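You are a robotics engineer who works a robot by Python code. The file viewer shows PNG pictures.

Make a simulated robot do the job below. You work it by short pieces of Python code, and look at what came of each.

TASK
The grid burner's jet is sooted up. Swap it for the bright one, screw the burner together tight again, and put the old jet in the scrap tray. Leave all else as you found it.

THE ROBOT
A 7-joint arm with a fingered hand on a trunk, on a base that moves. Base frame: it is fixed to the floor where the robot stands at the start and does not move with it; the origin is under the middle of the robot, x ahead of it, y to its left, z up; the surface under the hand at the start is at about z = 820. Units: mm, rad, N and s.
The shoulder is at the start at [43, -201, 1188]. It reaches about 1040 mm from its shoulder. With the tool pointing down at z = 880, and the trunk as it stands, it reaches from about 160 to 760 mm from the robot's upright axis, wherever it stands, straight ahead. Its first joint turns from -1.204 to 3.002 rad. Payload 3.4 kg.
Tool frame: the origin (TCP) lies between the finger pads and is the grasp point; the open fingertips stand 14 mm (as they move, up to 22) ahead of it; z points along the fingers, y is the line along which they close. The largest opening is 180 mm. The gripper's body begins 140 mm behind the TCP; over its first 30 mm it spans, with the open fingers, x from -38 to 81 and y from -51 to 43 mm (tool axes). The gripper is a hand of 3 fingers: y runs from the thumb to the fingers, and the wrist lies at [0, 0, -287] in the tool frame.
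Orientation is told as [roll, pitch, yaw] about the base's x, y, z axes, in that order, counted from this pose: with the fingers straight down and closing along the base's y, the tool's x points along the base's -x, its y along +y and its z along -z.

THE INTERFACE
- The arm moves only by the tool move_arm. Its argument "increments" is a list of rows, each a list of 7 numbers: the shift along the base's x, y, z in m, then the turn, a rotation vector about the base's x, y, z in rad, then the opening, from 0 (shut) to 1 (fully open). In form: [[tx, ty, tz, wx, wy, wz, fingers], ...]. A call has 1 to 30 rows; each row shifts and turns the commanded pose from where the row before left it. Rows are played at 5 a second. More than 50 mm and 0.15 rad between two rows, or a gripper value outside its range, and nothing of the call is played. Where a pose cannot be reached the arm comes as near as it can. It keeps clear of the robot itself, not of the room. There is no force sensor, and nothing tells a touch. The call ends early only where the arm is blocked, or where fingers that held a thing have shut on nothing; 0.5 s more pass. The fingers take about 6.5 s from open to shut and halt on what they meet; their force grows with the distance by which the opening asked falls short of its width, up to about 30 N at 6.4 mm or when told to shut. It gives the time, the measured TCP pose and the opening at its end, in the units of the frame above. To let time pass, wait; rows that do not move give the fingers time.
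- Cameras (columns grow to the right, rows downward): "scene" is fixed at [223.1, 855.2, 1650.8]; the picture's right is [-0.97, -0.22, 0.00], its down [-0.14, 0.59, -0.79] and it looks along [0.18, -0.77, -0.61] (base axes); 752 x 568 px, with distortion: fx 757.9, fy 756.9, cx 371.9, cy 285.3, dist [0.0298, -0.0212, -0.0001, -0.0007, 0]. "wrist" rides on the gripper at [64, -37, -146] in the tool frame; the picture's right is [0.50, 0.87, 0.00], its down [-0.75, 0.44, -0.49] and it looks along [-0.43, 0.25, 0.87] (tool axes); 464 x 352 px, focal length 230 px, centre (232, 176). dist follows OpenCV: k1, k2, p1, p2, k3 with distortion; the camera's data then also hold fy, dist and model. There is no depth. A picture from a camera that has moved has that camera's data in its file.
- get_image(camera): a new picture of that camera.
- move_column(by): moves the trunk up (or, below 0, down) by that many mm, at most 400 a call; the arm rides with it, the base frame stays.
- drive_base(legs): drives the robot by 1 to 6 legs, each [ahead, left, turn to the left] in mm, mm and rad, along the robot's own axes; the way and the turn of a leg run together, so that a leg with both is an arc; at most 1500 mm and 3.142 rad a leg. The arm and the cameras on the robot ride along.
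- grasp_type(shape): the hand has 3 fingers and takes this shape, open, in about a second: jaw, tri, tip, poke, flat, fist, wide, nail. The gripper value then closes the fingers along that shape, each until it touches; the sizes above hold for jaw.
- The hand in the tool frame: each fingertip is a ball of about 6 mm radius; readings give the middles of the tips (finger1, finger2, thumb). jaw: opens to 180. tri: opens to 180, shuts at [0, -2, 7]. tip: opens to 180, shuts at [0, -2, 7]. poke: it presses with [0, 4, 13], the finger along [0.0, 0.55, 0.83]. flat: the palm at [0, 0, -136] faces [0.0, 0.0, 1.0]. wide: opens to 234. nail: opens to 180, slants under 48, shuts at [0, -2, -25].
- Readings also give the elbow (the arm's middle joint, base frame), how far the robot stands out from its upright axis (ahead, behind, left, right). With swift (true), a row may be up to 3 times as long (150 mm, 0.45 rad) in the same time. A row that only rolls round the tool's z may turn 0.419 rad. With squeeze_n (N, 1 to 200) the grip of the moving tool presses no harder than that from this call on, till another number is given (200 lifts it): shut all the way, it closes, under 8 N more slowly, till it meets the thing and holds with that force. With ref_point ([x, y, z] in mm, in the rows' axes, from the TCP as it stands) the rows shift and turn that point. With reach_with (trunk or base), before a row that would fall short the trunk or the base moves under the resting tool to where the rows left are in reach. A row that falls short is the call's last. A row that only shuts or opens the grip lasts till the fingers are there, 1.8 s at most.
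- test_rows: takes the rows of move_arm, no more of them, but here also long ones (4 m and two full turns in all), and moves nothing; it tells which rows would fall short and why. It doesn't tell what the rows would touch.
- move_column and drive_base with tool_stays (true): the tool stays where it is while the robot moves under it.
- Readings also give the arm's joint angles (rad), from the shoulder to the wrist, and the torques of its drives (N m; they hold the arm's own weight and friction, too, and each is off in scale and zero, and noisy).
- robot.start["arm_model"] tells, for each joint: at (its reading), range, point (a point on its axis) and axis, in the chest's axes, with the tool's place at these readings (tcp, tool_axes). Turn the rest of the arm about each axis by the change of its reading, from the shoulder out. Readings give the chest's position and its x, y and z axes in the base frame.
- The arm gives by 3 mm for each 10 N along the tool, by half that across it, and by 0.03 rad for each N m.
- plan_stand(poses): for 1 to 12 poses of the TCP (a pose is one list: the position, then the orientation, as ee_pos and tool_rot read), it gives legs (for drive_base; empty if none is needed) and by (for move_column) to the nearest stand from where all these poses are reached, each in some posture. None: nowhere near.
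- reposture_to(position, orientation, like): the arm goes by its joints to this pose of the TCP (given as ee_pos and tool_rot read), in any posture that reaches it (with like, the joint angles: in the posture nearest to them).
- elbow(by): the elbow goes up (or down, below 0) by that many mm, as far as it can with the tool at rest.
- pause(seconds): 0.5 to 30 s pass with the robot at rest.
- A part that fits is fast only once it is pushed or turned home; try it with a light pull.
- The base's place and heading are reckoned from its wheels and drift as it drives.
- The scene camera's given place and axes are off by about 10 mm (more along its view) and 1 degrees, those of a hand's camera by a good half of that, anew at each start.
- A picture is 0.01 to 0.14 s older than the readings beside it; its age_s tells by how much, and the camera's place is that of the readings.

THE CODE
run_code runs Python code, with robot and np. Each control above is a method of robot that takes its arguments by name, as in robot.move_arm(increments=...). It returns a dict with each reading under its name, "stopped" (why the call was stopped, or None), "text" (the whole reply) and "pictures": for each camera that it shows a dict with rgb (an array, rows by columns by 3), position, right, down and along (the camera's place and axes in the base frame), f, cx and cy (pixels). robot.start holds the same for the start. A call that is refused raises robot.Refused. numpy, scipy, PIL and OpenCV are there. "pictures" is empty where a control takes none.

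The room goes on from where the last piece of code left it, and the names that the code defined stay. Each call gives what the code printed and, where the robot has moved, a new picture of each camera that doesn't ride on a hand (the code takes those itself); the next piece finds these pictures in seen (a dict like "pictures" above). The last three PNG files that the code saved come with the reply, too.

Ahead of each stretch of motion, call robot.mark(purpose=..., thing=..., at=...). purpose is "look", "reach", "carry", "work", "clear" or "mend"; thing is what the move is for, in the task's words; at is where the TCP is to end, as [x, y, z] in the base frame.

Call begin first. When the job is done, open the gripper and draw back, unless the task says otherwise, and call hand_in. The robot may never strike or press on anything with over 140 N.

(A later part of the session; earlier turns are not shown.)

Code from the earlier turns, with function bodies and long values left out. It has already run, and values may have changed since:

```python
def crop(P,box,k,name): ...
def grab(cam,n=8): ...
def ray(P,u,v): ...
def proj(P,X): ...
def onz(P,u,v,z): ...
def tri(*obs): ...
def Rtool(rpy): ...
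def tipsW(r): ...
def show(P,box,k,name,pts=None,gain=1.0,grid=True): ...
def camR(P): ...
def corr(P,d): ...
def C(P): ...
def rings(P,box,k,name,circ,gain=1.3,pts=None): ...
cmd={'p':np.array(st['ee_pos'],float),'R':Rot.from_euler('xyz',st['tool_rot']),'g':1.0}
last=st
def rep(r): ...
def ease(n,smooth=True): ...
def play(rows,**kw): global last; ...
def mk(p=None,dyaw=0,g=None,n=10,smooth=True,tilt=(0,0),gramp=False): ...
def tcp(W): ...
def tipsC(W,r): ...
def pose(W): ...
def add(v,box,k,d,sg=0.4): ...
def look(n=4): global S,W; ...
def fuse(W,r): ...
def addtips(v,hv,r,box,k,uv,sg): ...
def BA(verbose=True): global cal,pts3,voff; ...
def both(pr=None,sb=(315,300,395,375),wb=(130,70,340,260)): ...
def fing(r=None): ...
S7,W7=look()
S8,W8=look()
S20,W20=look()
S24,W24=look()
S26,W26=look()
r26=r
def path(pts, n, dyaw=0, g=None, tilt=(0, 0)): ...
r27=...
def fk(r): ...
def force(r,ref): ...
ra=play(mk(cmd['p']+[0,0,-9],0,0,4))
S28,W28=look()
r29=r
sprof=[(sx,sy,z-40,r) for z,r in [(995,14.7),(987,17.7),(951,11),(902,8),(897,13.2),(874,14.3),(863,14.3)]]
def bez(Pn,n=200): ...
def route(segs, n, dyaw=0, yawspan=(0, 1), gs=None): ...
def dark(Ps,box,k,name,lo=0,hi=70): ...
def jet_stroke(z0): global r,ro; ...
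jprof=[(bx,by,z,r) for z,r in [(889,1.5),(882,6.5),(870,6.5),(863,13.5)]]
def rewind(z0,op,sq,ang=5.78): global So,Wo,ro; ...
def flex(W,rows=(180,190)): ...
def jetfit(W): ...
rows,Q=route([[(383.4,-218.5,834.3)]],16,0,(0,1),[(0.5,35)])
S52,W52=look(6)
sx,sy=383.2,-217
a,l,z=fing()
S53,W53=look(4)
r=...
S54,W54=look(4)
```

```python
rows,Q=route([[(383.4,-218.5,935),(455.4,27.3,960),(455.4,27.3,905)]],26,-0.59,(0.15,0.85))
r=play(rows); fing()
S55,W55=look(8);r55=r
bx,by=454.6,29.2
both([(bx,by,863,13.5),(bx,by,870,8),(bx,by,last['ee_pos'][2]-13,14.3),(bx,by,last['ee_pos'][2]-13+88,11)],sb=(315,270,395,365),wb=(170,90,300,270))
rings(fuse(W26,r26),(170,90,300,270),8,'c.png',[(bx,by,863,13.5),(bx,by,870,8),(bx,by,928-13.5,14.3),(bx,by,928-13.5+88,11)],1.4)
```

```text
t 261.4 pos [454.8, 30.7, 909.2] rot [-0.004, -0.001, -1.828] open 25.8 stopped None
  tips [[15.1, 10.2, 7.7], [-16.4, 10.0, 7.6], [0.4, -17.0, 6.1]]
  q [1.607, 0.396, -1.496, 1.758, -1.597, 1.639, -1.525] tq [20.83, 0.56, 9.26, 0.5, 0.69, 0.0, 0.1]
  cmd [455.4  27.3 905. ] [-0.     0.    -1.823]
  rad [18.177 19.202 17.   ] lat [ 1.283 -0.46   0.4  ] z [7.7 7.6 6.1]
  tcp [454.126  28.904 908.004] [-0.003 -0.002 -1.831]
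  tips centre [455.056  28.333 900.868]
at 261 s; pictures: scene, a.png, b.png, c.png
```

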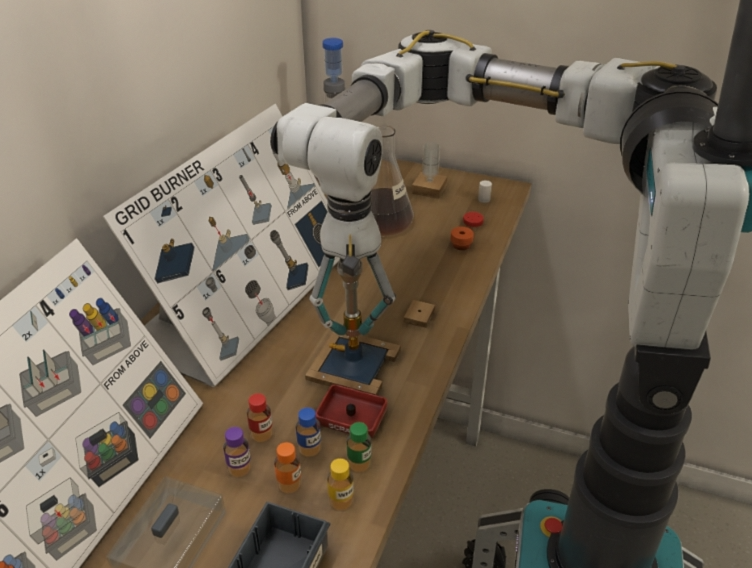

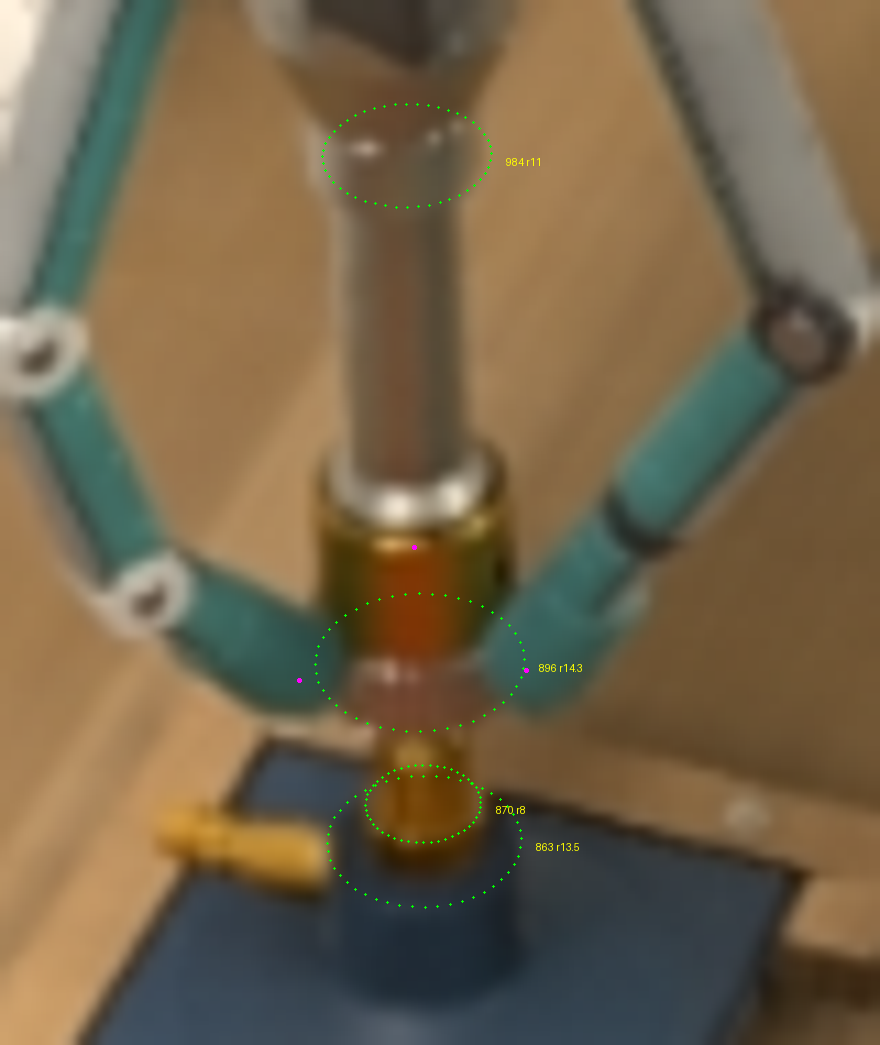

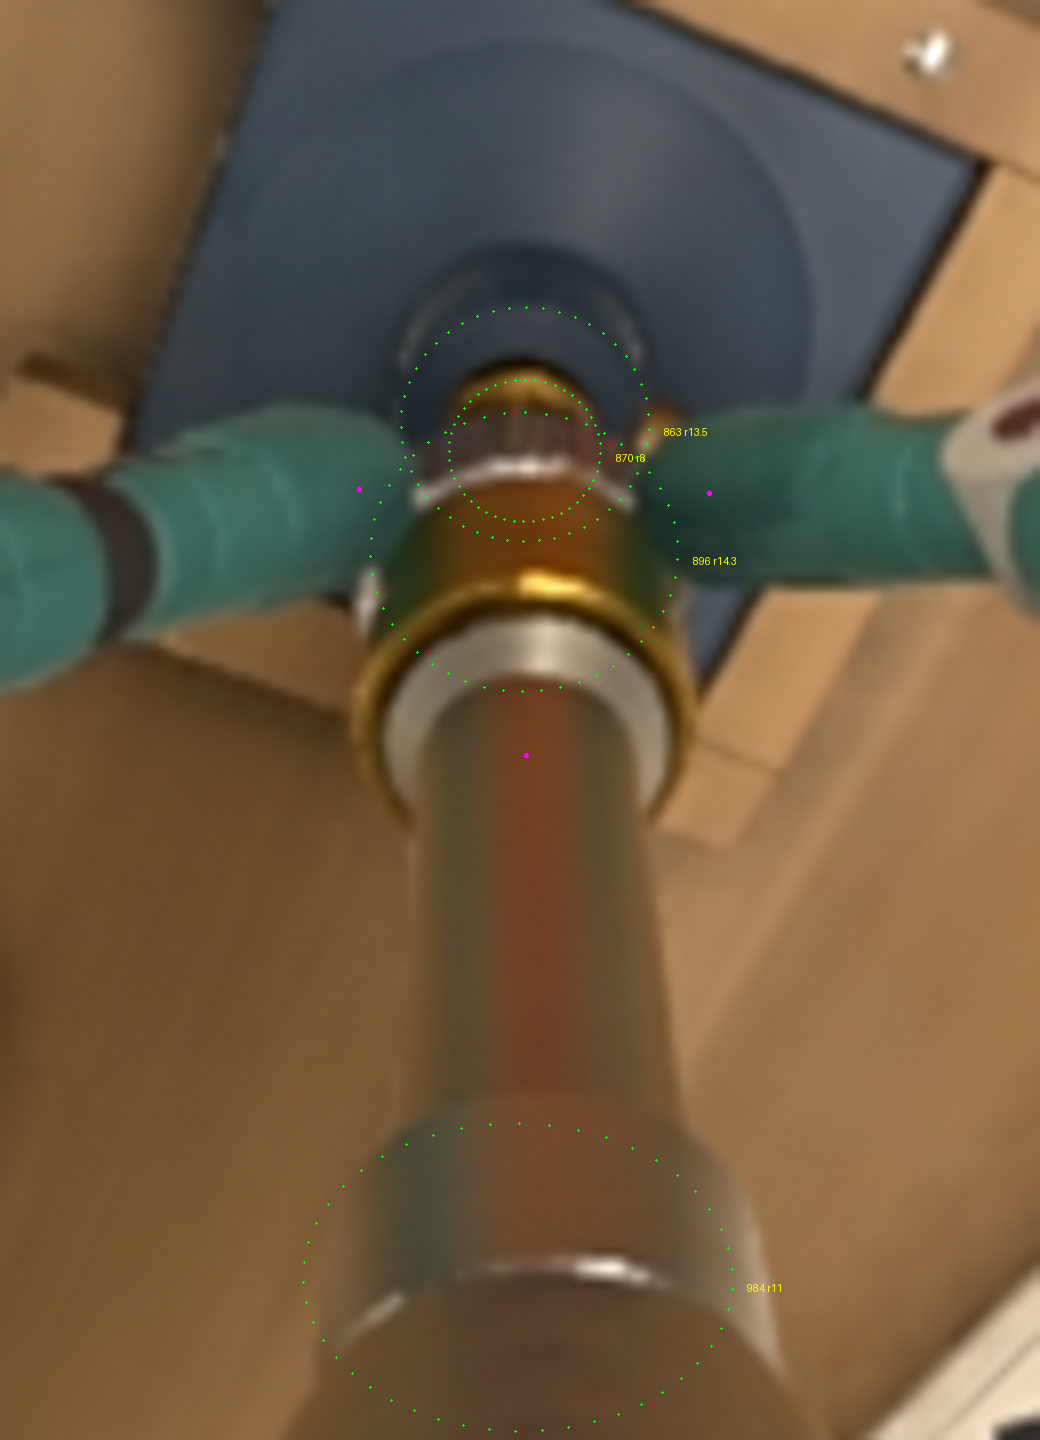

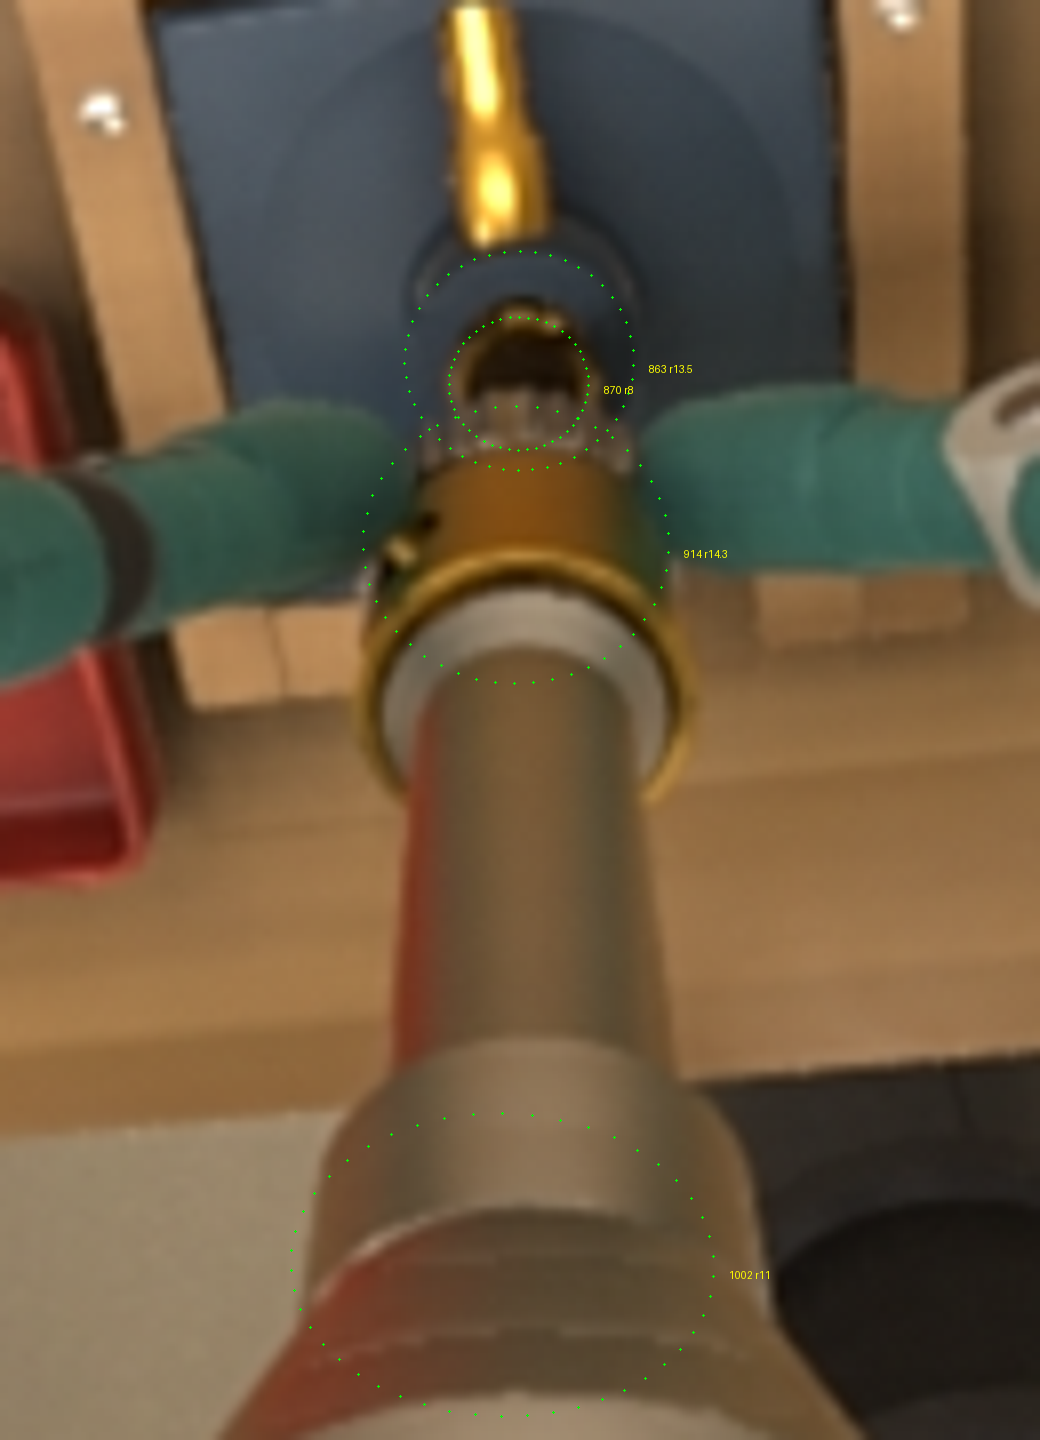

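```python
ra=play(mk(cmd['p']+[0,0,-21],0,0,8)); fing(); F=force(ra,[r55]); freeB=[r55,ra]
if F[2]>-3:
    r=play(mk(cmd['p']+[0,0,-5],0,0,3)); fing(); F=force(r,freeB)
    for i in range(3):
        if F[2]<-3: break
        r=play(mk(cmd['p']+[0,0,-1.6],0,0,1)); fing(); F=force(r,freeB)
S56,W56=look(8);r56=r
ringp=[(bx,by,z,r) for z,r in [(874,14.3),(863,14.3)]]
both(ringp)
rings(S24,(315,300,395,375),12,'c.png',ringp,1.5)
```

```text
t 263.3 pos [453.7, 29.2, 887.6] rot [-0.004, -0.001, -1.828] open 25.8 stopped None
  tips [[15.1, 10.2, 7.7], [-16.4, 10.0, 7.6], [0.4, -17.0, 6.1]]
  q [1.58, 0.4, -1.515, 1.758, -1.628, 1.614, -1.527] tq [19.94, 1.19, 10.24, 0.93, 0.7, 0.1, 0.07]
  cmd [455.4  27.3 884. ] [-0.     0.    -1.823]
  rad [18.177 19.202 17.   ] lat [ 1.283 -0.46   0.4  ] z [7.7 7.6 6.1]
  force by hand [ 0.026 -0.373  0.85 ]
t 264.8 pos [454.6, 29.7, 881.8] rot [-0.004, -0.001, -1.828] open 25.8 stopped None
  tips [[13.5, 9.5, 7.0], [-16.4, 10.0, 7.6], [0.4, -17.0, 6.1]]
  q [1.571, 0.401, -1.522, 1.759, -1.637, 1.606, -1.527] tq [21.31, 0.47, 9.3, 1.46, 0.8, 0.3, 0.15]
  cmd [455.4  27.3 879. ] [-0.     0.    -1.823]
  rad [16.441 19.202 17.   ] lat [ 1.477 -0.46   0.4  ] z [7.  7.6 6.1]
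  force by hand [-0.548 -0.682  0.536]
t 265.1 pos [454.6, 29.7, 881.6] rot [-0.002, -0.001, -1.828] open 25.8 stopped None
  tips [[13.5, 9.5, 7.0], [-16.4, 10.0, 7.6], [0.4, -17.0, 6.1]]
  q [1.571, 0.401, -1.522, 1.759, -1.639, 1.606, -1.527] tq [19.45, 1.14, 9.38, 1.27, 0.77, 0.1, 0.11]
  cmd [455.4  27.3 877.4] [-0.     0.    -1.823]
  rad [16.441 19.202 17.   ] lat [ 1.477 -0.46   0.4  ] z [7.  7.6 6.1]
  force by hand [-0.576 -0.119 -1.162]
t 265.6 pos [453.9, 29.5, 882.0] rot [-0.002, -0.001, -1.828] open 25.9 stopped None
  tips [[13.5, 9.5, 7.0], [-16.4, 10.0, 7.6], [0.4, -17.0, 6.1]]
  q [1.569, 0.401, -1.522, 1.758, -1.639, 1.606, -1.529] tq [18.93, 0.3, 8.31, 0.46, 0.34, 0.09, 0.02]
  cmd [455.4  27.3 875.8] [-0.     0.    -1.823]
  rad [16.441 19.202 17.   ] lat [ 1.477 -0.46   0.4  ] z [7.  7.6 6.1]
  force by hand [ 0.201 -0.009 -3.976]
  tcp [454.36   29.411 881.143] [-0.003 -0.001 -1.831]
  tips centre [454.926  28.391 874.241]
at 266 s; pictures: scene, a.png, b.png, c.png
```

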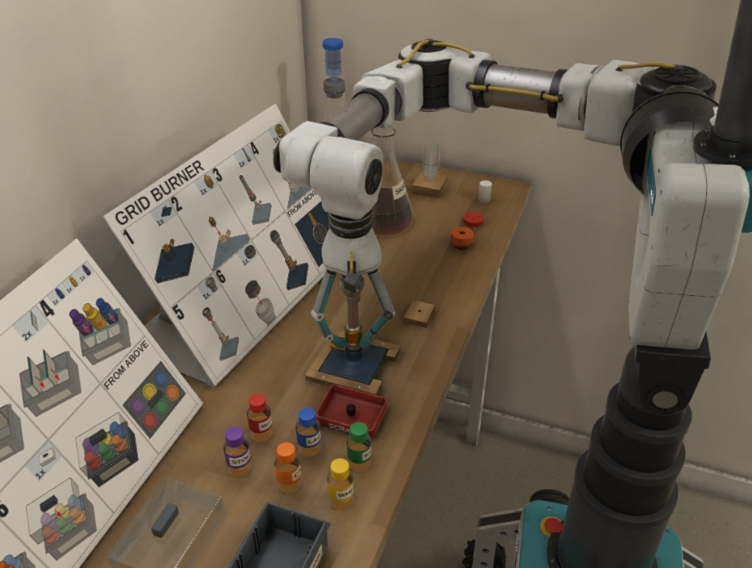

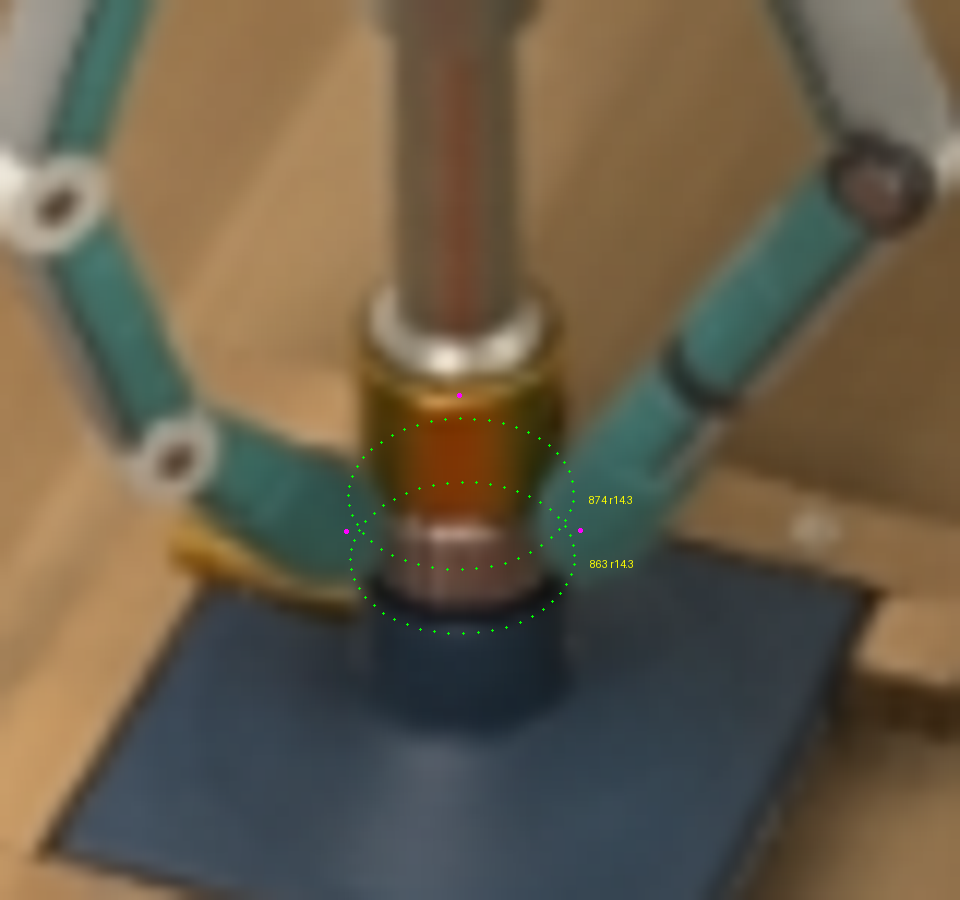

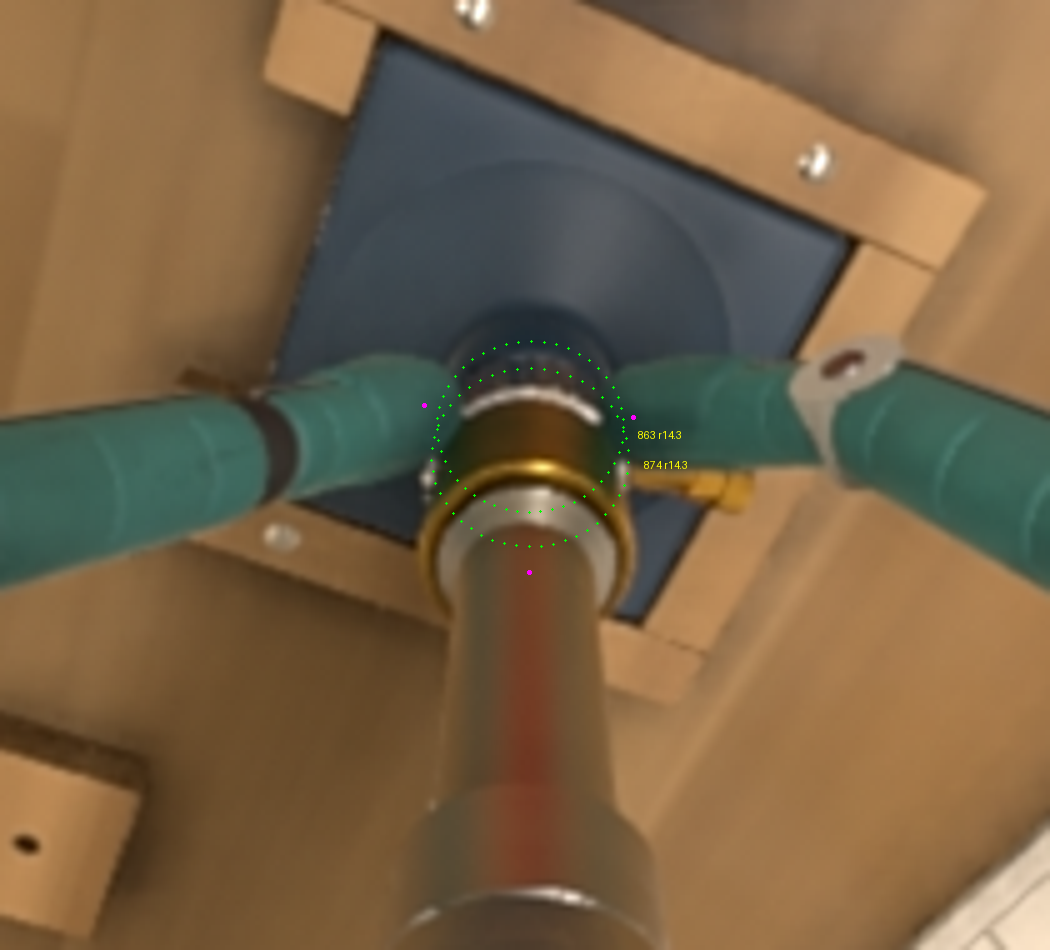

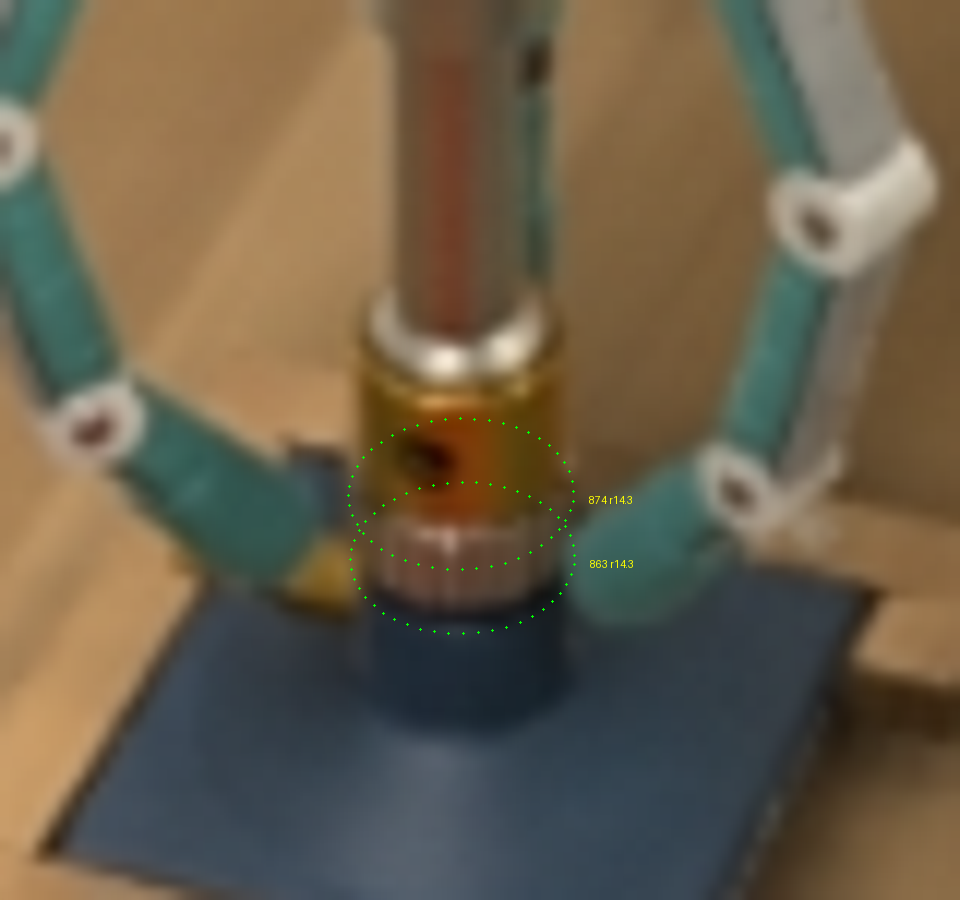

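```python
robot.mark(purpose='work',thing='burner barrel (screw it on)',at=[454.6,29,876.5])
tb=0
for i in range(2):
    r=play(mk(cmd['p']+[0,0,-0.35],-2.2,0,15,smooth=False)); a,l,z=fing(); F=force(r,freeB); tb+=2.2
    if np.abs(l[:2].mean())>2: break
S57,W57=look(8);r57=r
both(ringp)
```

```text
t 269.2 pos [455.3, 28.3, 881.0] rot [-0.004, -0.005, 2.253] open 27.3 stopped None
  tips [[14.7, 10.1, 6.3], [-16.4, 10.0, 7.6], [0.4, -17.0, 6.1]]
  q [1.52, 0.405, -1.464, 1.765, -1.679, 1.642, 0.665] tq [18.22, -1.06, 8.85, 2.01, 1.17, -0.2, -0.05]
  cmd [455.4   27.3  875.45] [-0.    0.    2.26]
  rad [17.78  19.202 17.   ] lat [ 1.397 -0.46   0.4  ] z [6.3 7.6 6.1]
  force by hand [-2.328  1.683 -3.139]
t 272.8 pos [454.1, 28.0, 878.9] rot [0.0, 0.003, 0.059] open 26.5 stopped None
  tips [[14.9, 8.6, 5.6], [-16.5, 9.5, 6.7], [0.1, -17.9, 6.1]]
  q [1.452, 0.389, -1.384, 1.761, -1.73, 1.717, 2.859] tq [19.19, -1.38, 9.64, 0.76, 0.35, -0.79, 0.06]
  cmd [455.4  27.3 875.1] [-0.    0.    0.06]
  rad [17.203 19.039 17.9  ] lat [-0.002  0.023  0.1  ] z [5.6 6.7 6.1]
  force by hand [ 0.841  3.162 -3.036]
  tcp [451.989  30.066 879.842] [-0.002  0.001  0.055]
  tips centre [452.477  30.148 873.708]
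at 273 s; pictures: scene, a.png, b.png
```

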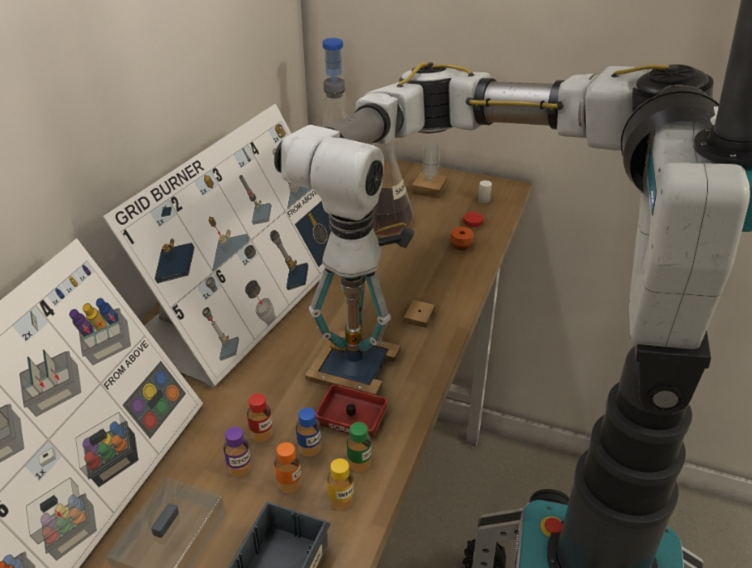

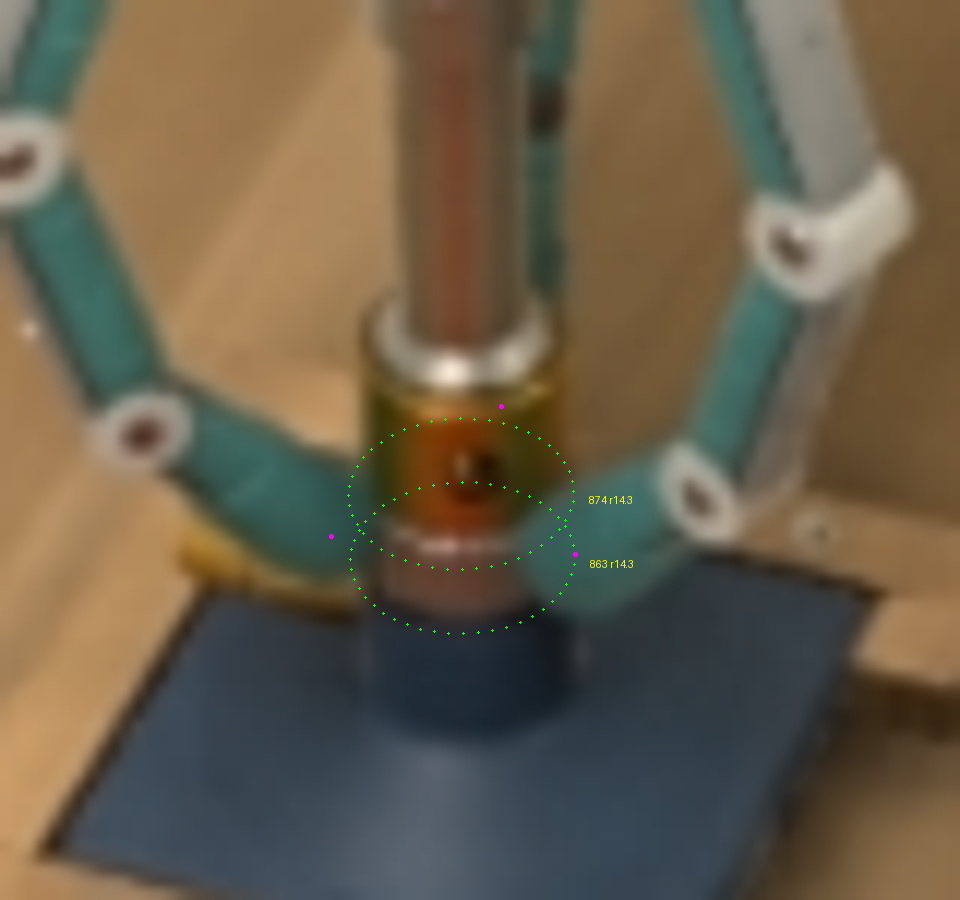

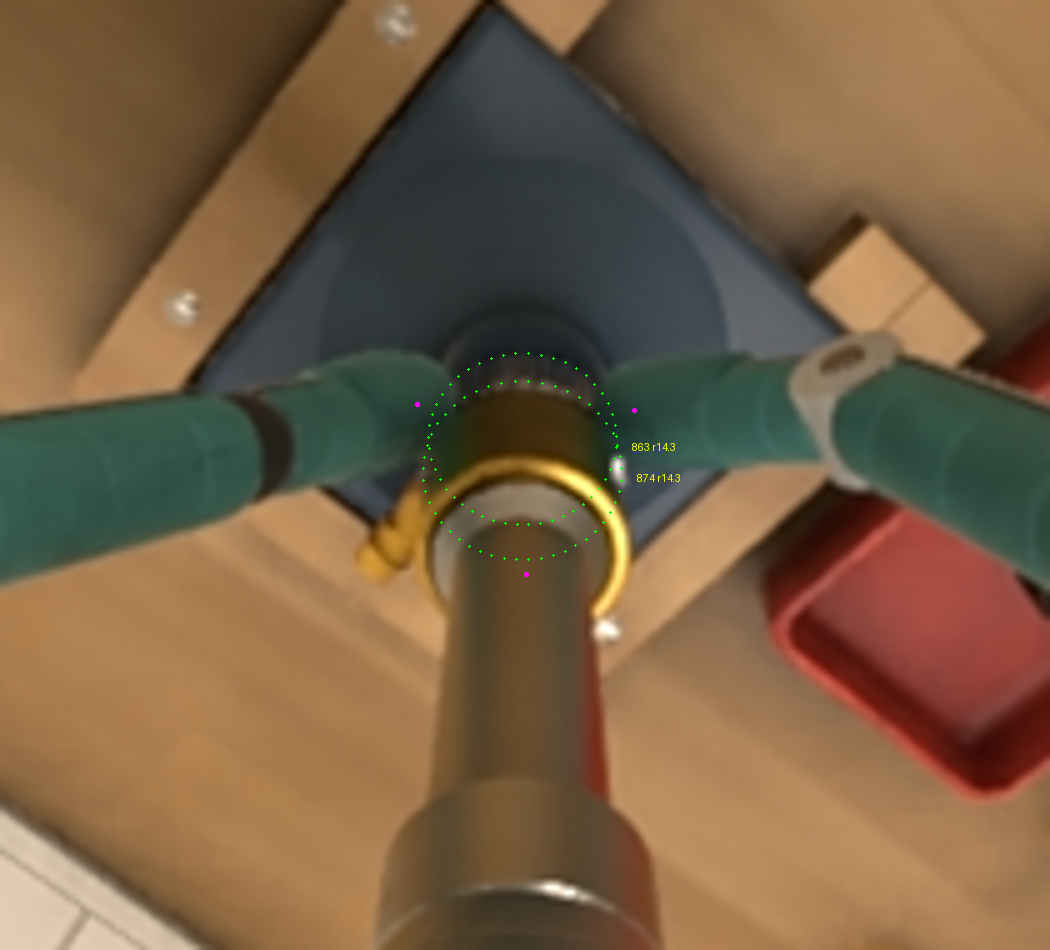

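```python
print(last['elbow'])
rewind(876.2,38,10)
for i in range(2):
    r=play(mk([455.5,26.8,cmd['p'][2]-(1.3,0.7)[i]],-2.89,0,20,smooth=False)); a,l,z=fing(); F=force(r,[ro]); tb+=2.89
    if np.abs(l[:2].mean())>2: break
look(8); print(tb,last['elbow'])
both(ringp)
```

```text
[405.4, -315.8, 1124.7]
t 274.6 pos [454.3, 30.4, 880.9] rot [0.001, 0.001, 0.053] open 37.0 stopped None
  tips [[22.0, 12.9, 8.1], [-20.7, 13.0, 6.8], [-0.7, -24.9, 7.9]]
  q [1.452, 0.389, -1.382, 1.761, -1.73, 1.717, 2.861] tq [20.07, 0.51, 8.88, 1.75, 0.86, 0.21, 0.03]
  cmd [455.4  27.3 876.2] [-0.    0.    0.06]
t 279.0 pos [454.3, 30.1, 880.6] rot [0.0, 0.001, -0.449] open 37.0 stopped None
  tips [[22.0, 12.9, 8.1], [-20.7, 13.0, 6.8], [-0.7, -24.9, 7.9]]
  q [1.592, 0.401, -1.553, 1.759, -1.621, 1.578, -2.906] tq [20.33, -0.4, 9.19, 1.14, 0.83, 0.17, 0.0]
  cmd [455.4  27.3 876.2] [-0.     0.    -0.443]
  tcp [454.132  31.376 879.357] [-0.     0.002 -0.451]
  tips centre [454.082  31.77  871.758]
t 281.1 pos [454.5, 28.6, 879.6] rot [-0.002, 0.003, -0.451] open 24.1 stopped None
  tips [[14.8, 8.9, 6.0], [-15.7, 9.5, 6.7], [0.7, -17.8, 6.8]]
  q [1.592, 0.401, -1.553, 1.759, -1.623, 1.58, -2.902] tq [21.21, -1.13, 9.92, 0.78, 0.76, -0.25, -0.07]
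  cmd [455.4  27.3 876.2] [-0.     0.    -0.443]
  rad [17.267 18.346 17.8  ] lat [ 0.307 -0.377  0.7  ] z [6.  6.7 6.8]
t 285.7 pos [454.7, 30.0, 878.1] rot [-0.006, -0.004, 2.941] open 23.5 stopped None
  tips [[14.8, 8.9, 6.0], [-15.7, 9.5, 6.7], [0.0, -17.2, 6.9]]
  q [1.545, 0.401, -1.496, 1.759, -1.658, 1.621, -0.017] tq [19.76, -0.45, 9.75, 1.84, 1.23, -0.47, 0.07]
  cmd [455.5  26.8 874.9] [-0.    0.    2.95]
  rad [17.267 18.346 17.2  ] lat [ 0.307 -0.377  0.   ] z [6.  6.7 6.9]
  force by hand [-0.783  2.172  0.086]
t 290.2 pos [454.9, 28.6, 877.3] rot [-0.003, -0.001, 0.051] open 23.5 stopped None
  tips [[14.7, 8.5, 7.6], [-15.7, 9.5, 6.7], [-0.7, -18.1, 6.8]]
  q [1.463, 0.387, -1.396, 1.761, -1.726, 1.709, 2.868] tq [20.41, -0.59, 10.65, 1.29, 0.56, -0.55, 0.08]
  cmd [455.5  26.8 874.2] [-0.    0.    0.06]
  rad [16.98  18.346 18.1  ] lat [ 0.011 -0.377 -0.7  ] z [7.6 6.7 6.8]
  force by hand [1.571 2.145 0.859]
  tcp [453.719  29.853 879.138] [-0.003 -0.001  0.053]
  tips centre [454.295  29.826 872.106]
10.180000000000001 [403.5, -317.2, 1127.0]
at 290 s; pictures: scene, a.png, b.png
```

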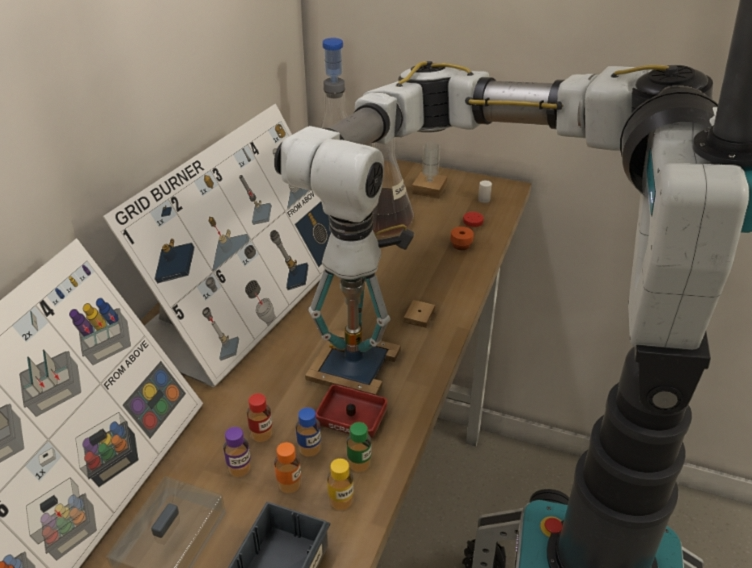

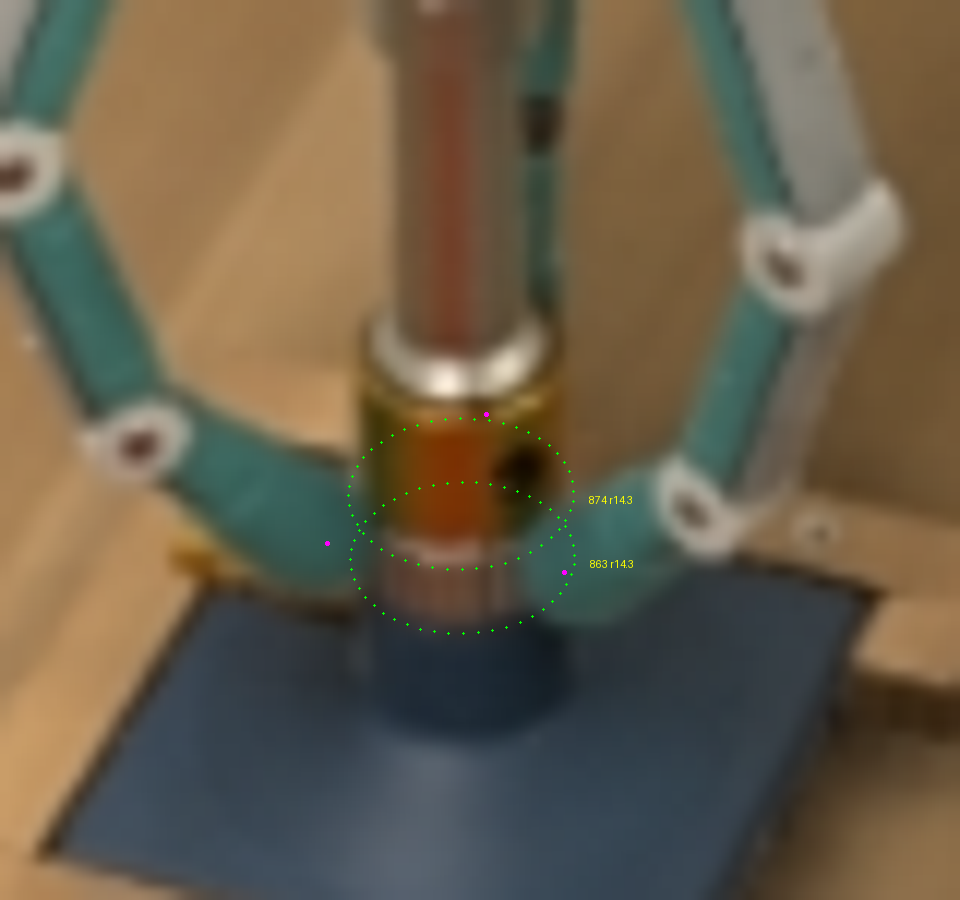

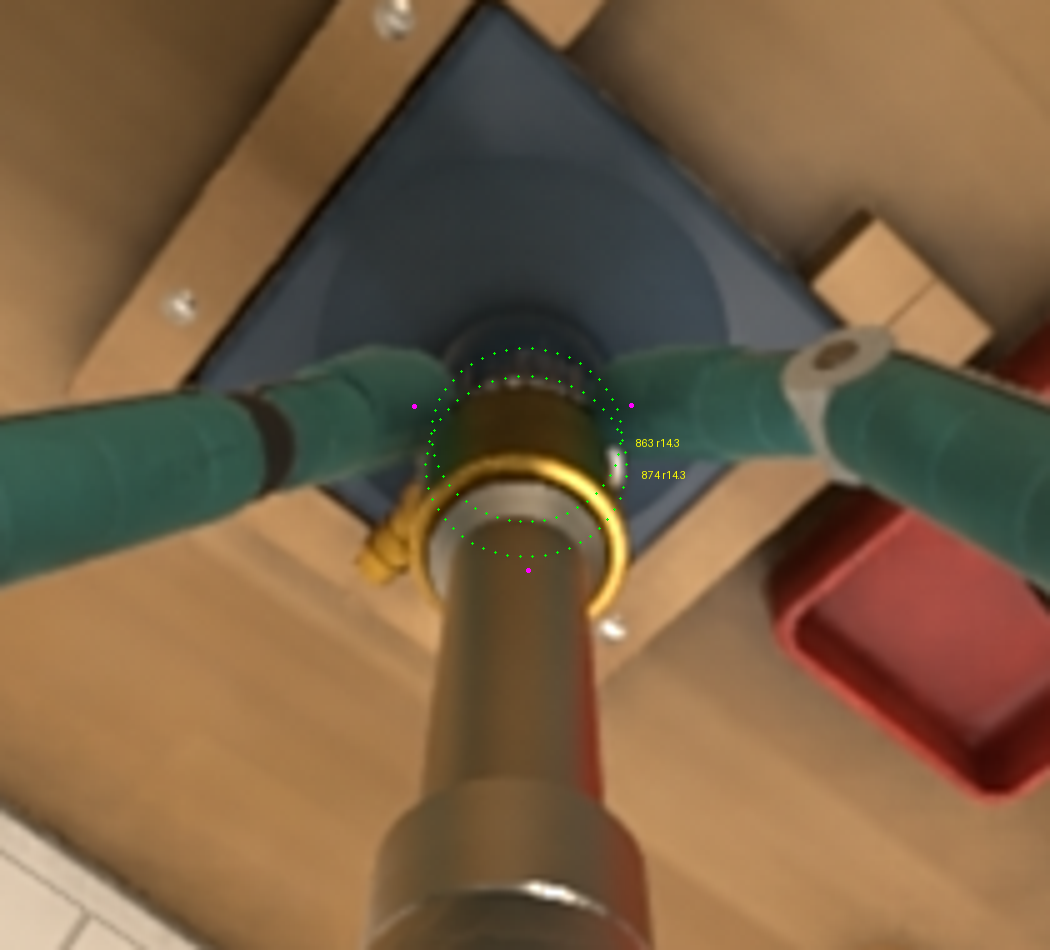

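```python
rewind(874.9,38,10)
for i in range(2):
    r=play(mk([455.5,26.4,cmd['p'][2]-(1.3,0.7)[i]],-2.89,0,20,smooth=False)); a,l,z=fing(); F=force(r,[ro]); tb+=2.89
    if np.abs(l[:2].mean())>2: break
look(8); print(tb,last['elbow'])
both(ringp)
```

```text
t 292.6 pos [455.2, 29.5, 879.8] rot [-0.002, 0.0, 0.052] open 37.1 stopped None
  tips [[22.2, 13.2, 7.6], [-22.0, 13.1, 6.5], [-0.2, -24.7, 8.4]]
  q [1.464, 0.391, -1.395, 1.761, -1.723, 1.709, 2.864] tq [19.3, 0.38, 9.21, 2.08, 0.54, 0.07, 0.07]
  cmd [455.5  26.8 874.9] [-0.    0.    0.06]
t 297.0 pos [454.5, 29.6, 878.5] rot [-0.002, 0.001, -0.449] open 37.0 stopped None
  tips [[22.2, 13.2, 7.6], [-22.0, 13.1, 6.5], [-0.2, -24.7, 8.4]]
  q [1.581, 0.401, -1.546, 1.758, -1.632, 1.585, -2.906] tq [19.88, 0.86, 8.79, 0.9, 0.84, 0.06, 0.11]
  cmd [455.5  26.8 874.9] [-0.     0.    -0.443]
  tcp [454.597  29.44  878.936] [-0.001  0.    -0.449]
  tips centre [454.823  29.916 871.435]
t 298.3 pos [454.3, 29.1, 878.1] rot [-0.002, 0.001, -0.45] open 24.1 stopped None
  tips [[15.5, 9.1, 7.2], [-16.7, 8.8, 6.7], [0.5, -16.8, 6.7]]
  q [1.581, 0.401, -1.546, 1.759, -1.632, 1.585, -2.904] tq [20.08, -0.25, 10.14, -0.24, 0.53, -0.47, 0.07]
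  cmd [455.5  26.8 874.9] [-0.     0.    -0.443]
  rad [17.973 18.862 16.8  ] lat [0.131 0.729 0.5  ] z [7.2 6.7 6.7]
t 302.9 pos [454.3, 29.6, 876.7] rot [-0.005, -0.002, 2.942] open 22.8 stopped None
  tips [[15.7, 7.7, 7.0], [-15.9, 10.3, 6.7], [0.5, -16.8, 6.7]]
  q [1.534, 0.403, -1.487, 1.761, -1.667, 1.627, -0.021] tq [18.05, -0.55, 8.45, 0.91, 0.71, 0.27, 0.13]
  cmd [455.5  26.4 873.6] [-0.    0.    2.95]
  rad [17.446 18.919 16.8  ] lat [-1.182 -0.97   0.5  ] z [7.  6.7 6.7]
  force by hand [-0.469 -0.146 -2.316]
t 307.4 pos [455.4, 29.8, 878.4] rot [-0.005, -0.001, 0.048] open 22.8 stopped None
  tips [[15.4, 7.7, 7.4], [-16.1, 7.6, 6.6], [0.2, -19.0, 8.4]]
  q [1.457, 0.386, -1.396, 1.761, -1.733, 1.71, 2.869] tq [19.99, -1.54, 9.39, 1.72, 0.92, -0.67, 0.07]
  cmd [455.5  26.4 872.9] [-0.    0.    0.06]
  rad [17.186 17.743 19.   ] lat [-1.032  1.468  0.2  ] z [7.4 6.6 8.4]
  force by hand [-0.047  2.929 -0.031]
  tcp [453.918  29.245 877.074] [-0.006 -0.002  0.049]
  tips centre [454.159  27.974 869.616]
15.960000000000003 [404.7, -315.1, 1123.3]
at 307 s; pictures: scene, a.png, b.png
```

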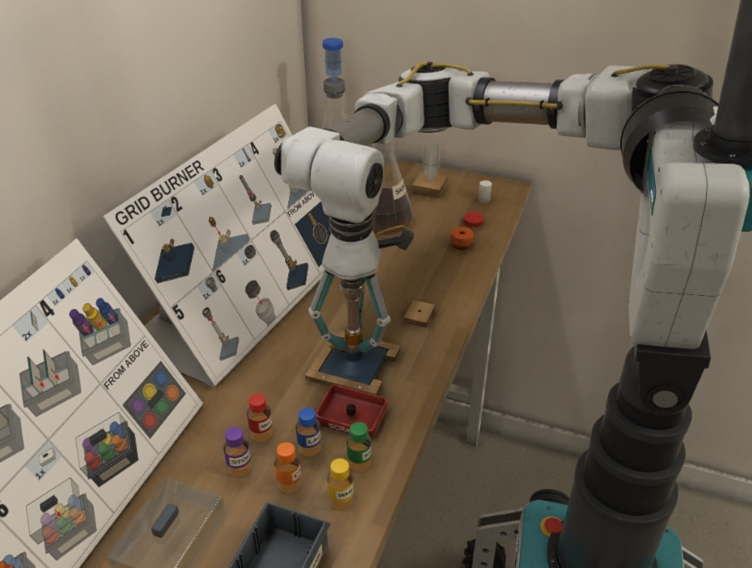

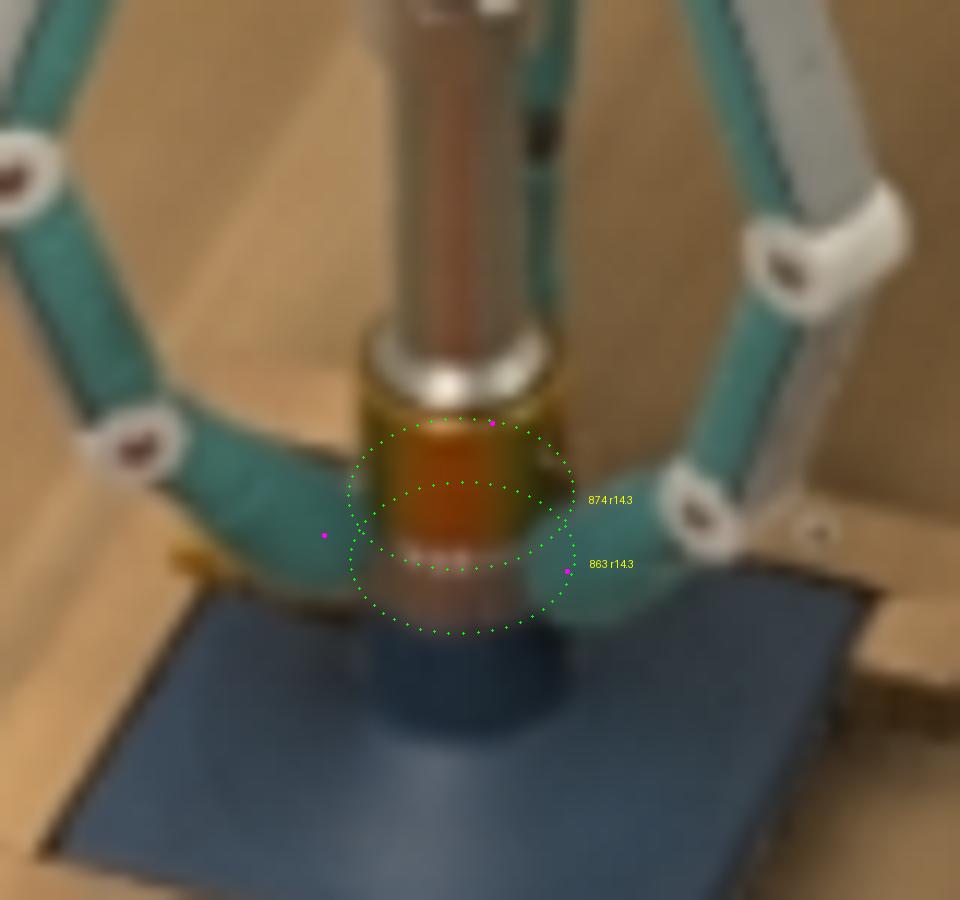

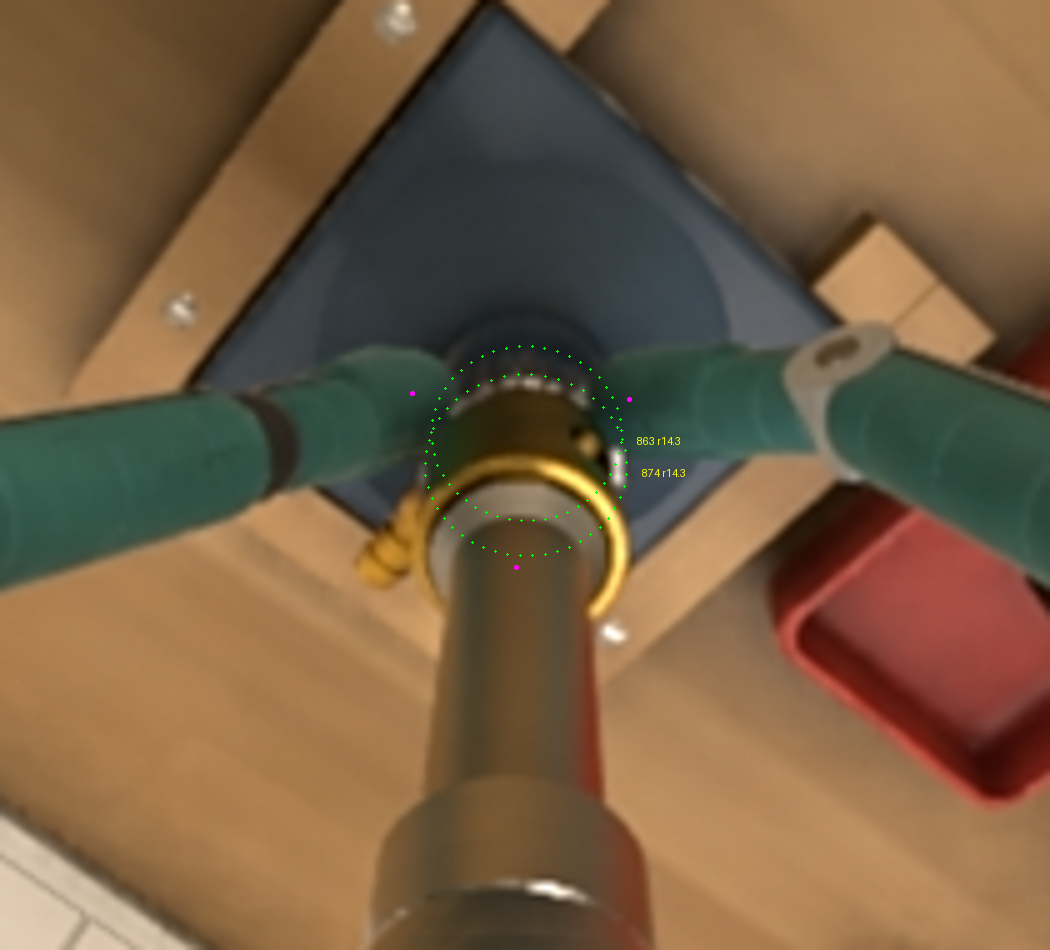

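```python
rewind(873.2,38,20,5.6); roB=ro
def flex1(W):
    a=W['rgb'][128:176,268:280]; m=np.clip(((a[...,1]-a[...,0])/(a.sum(2)+1)-0.07)/0.04,0,1)*np.clip((a[...,1]-a[...,2]+2)/4,0,1)
    return float((m.sum(1)*(np.arange(128,176)+.5)).sum()/m.sum())
WB=[grab('wrist',6)]; RB=[last]; g0=flex1(WB[0]); print('ref',flex1(W7),flex1(W8),g0)
a,l,z=fing()
if np.abs(l).max()<2:
    for i in range(2):
        r=play(mk([455.5,26.2,cmd['p'][2]-0.8],-1.15,0,8,smooth=False)); a,l,z=fing(); F=force(r,[ro]); tb+=1.15
        WB.append(grab('wrist',6)); RB.append(r); print('turned',tb,'flex',flex1(WB[-1])-g0)
        if np.abs(l).max()>2.5: break
look(6); both(ringp)
dark(WB[-3:],(215,135,255,170),12,'c.png',0,130)
```

```text
t 308.7 pos [453.9, 29.9, 876.1] rot [-0.004, -0.005, 0.053] open 38.5 stopped None
  tips [[22.7, 11.9, 7.1], [-22.1, 13.4, 6.6], [-0.3, -25.8, 7.3]]
  q [1.456, 0.389, -1.396, 1.763, -1.733, 1.707, 2.866] tq [19.16, 0.38, 8.89, 2.02, 0.87, 0.16, 0.07]
  cmd [455.5  26.4 873.2] [-0.    0.    0.06]
t 313.1 pos [454.6, 30.7, 877.8] rot [-0.002, 0.001, -0.626] open 38.4 stopped None
  tips [[22.7, 11.9, 7.1], [-22.1, 13.4, 6.6], [-0.3, -25.8, 7.3]]
  q [1.58, 0.4, -1.548, 1.758, -1.634, 1.581, -2.73] tq [20.02, 0.47, 9.32, 0.87, 0.78, 0.01, -0.02]
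  cmd [455.5  26.4 873.2] [-0.     0.    -0.623]
  tcp [454.348  30.226 876.516] [-0.002  0.    -0.627]
  tips centre [454.16   30.142 869.516]
t 314.4 pos [454.5, 30.7, 876.7] rot [-0.002, 0.001, -0.626] open 26.4 stopped None
  tips [[14.8, 7.6, 6.5], [-15.4, 9.9, 7.0], [-0.1, -16.9, 5.7]]
  q [1.58, 0.401, -1.55, 1.758, -1.635, 1.581, -2.73] tq [20.0, -0.5, 10.06, 1.6, 0.81, -0.52, 0.04]
  cmd [455.5  26.4 873.2] [-0.     0.    -0.623]
  rad [16.617 18.286 16.9  ] lat [-0.818 -0.873 -0.1  ] z [6.5 7.  5.7]
ref 151.92668846644105 157.4798616903753 151.05097703319933
  rad [16.617 18.286 16.9  ] lat [-0.818 -0.873 -0.1  ] z [6.5 7.  5.7]
t 316.6 pos [454.7, 31.2, 876.3] rot [-0.002, 0.002, -1.782] open 26.2 stopped None
  tips [[14.2, 9.1, 5.7], [-14.5, 8.5, 7.2], [-0.1, -16.9, 5.7]]
  q [1.567, 0.401, -1.534, 1.759, -1.642, 1.59, -1.578] tq [19.37, 0.56, 9.0, 1.07, 0.9, 0.14, 0.03]
  cmd [455.5  26.2 872.4] [-0.     0.    -1.773]
  rad [16.847 16.807 16.9  ] lat [ 0.781 -0.111 -0.1  ] z [5.7 7.2 5.7]
  force by hand [-0.649 -0.329 -0.66 ]
turned 17.110000000000003 flex 0.4425492709307832
t 318.7 pos [456.0, 29.4, 875.0] rot [-0.002, -0.005, -2.932] open 26.1 stopped None
  tips [[14.2, 9.1, 5.7], [-15.1, 9.5, 5.8], [-0.1, -16.9, 5.7]]
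  q [1.538, 0.401, -1.499, 1.756, -1.663, 1.618, -0.433] tq [17.58, -1.26, 8.49, 1.25, 1.17, -0.24, 0.13]
  cmd [455.5  26.2 871.6] [-0.     0.    -2.923]
  rad [16.847 17.827 16.9  ] lat [ 0.781 -0.677 -0.1  ] z [5.7 5.8 5.7]
  force by hand [-1.985  1.574 -3.376]
turned 18.26 flex 0.4856357614729916
  tcp [453.903  29.526 876.208] [-0.004 -0.003 -2.932]
  tips centre [453.675  28.923 870.473]
at 319 s; pictures: scene, a.png, b.png, c.png
```

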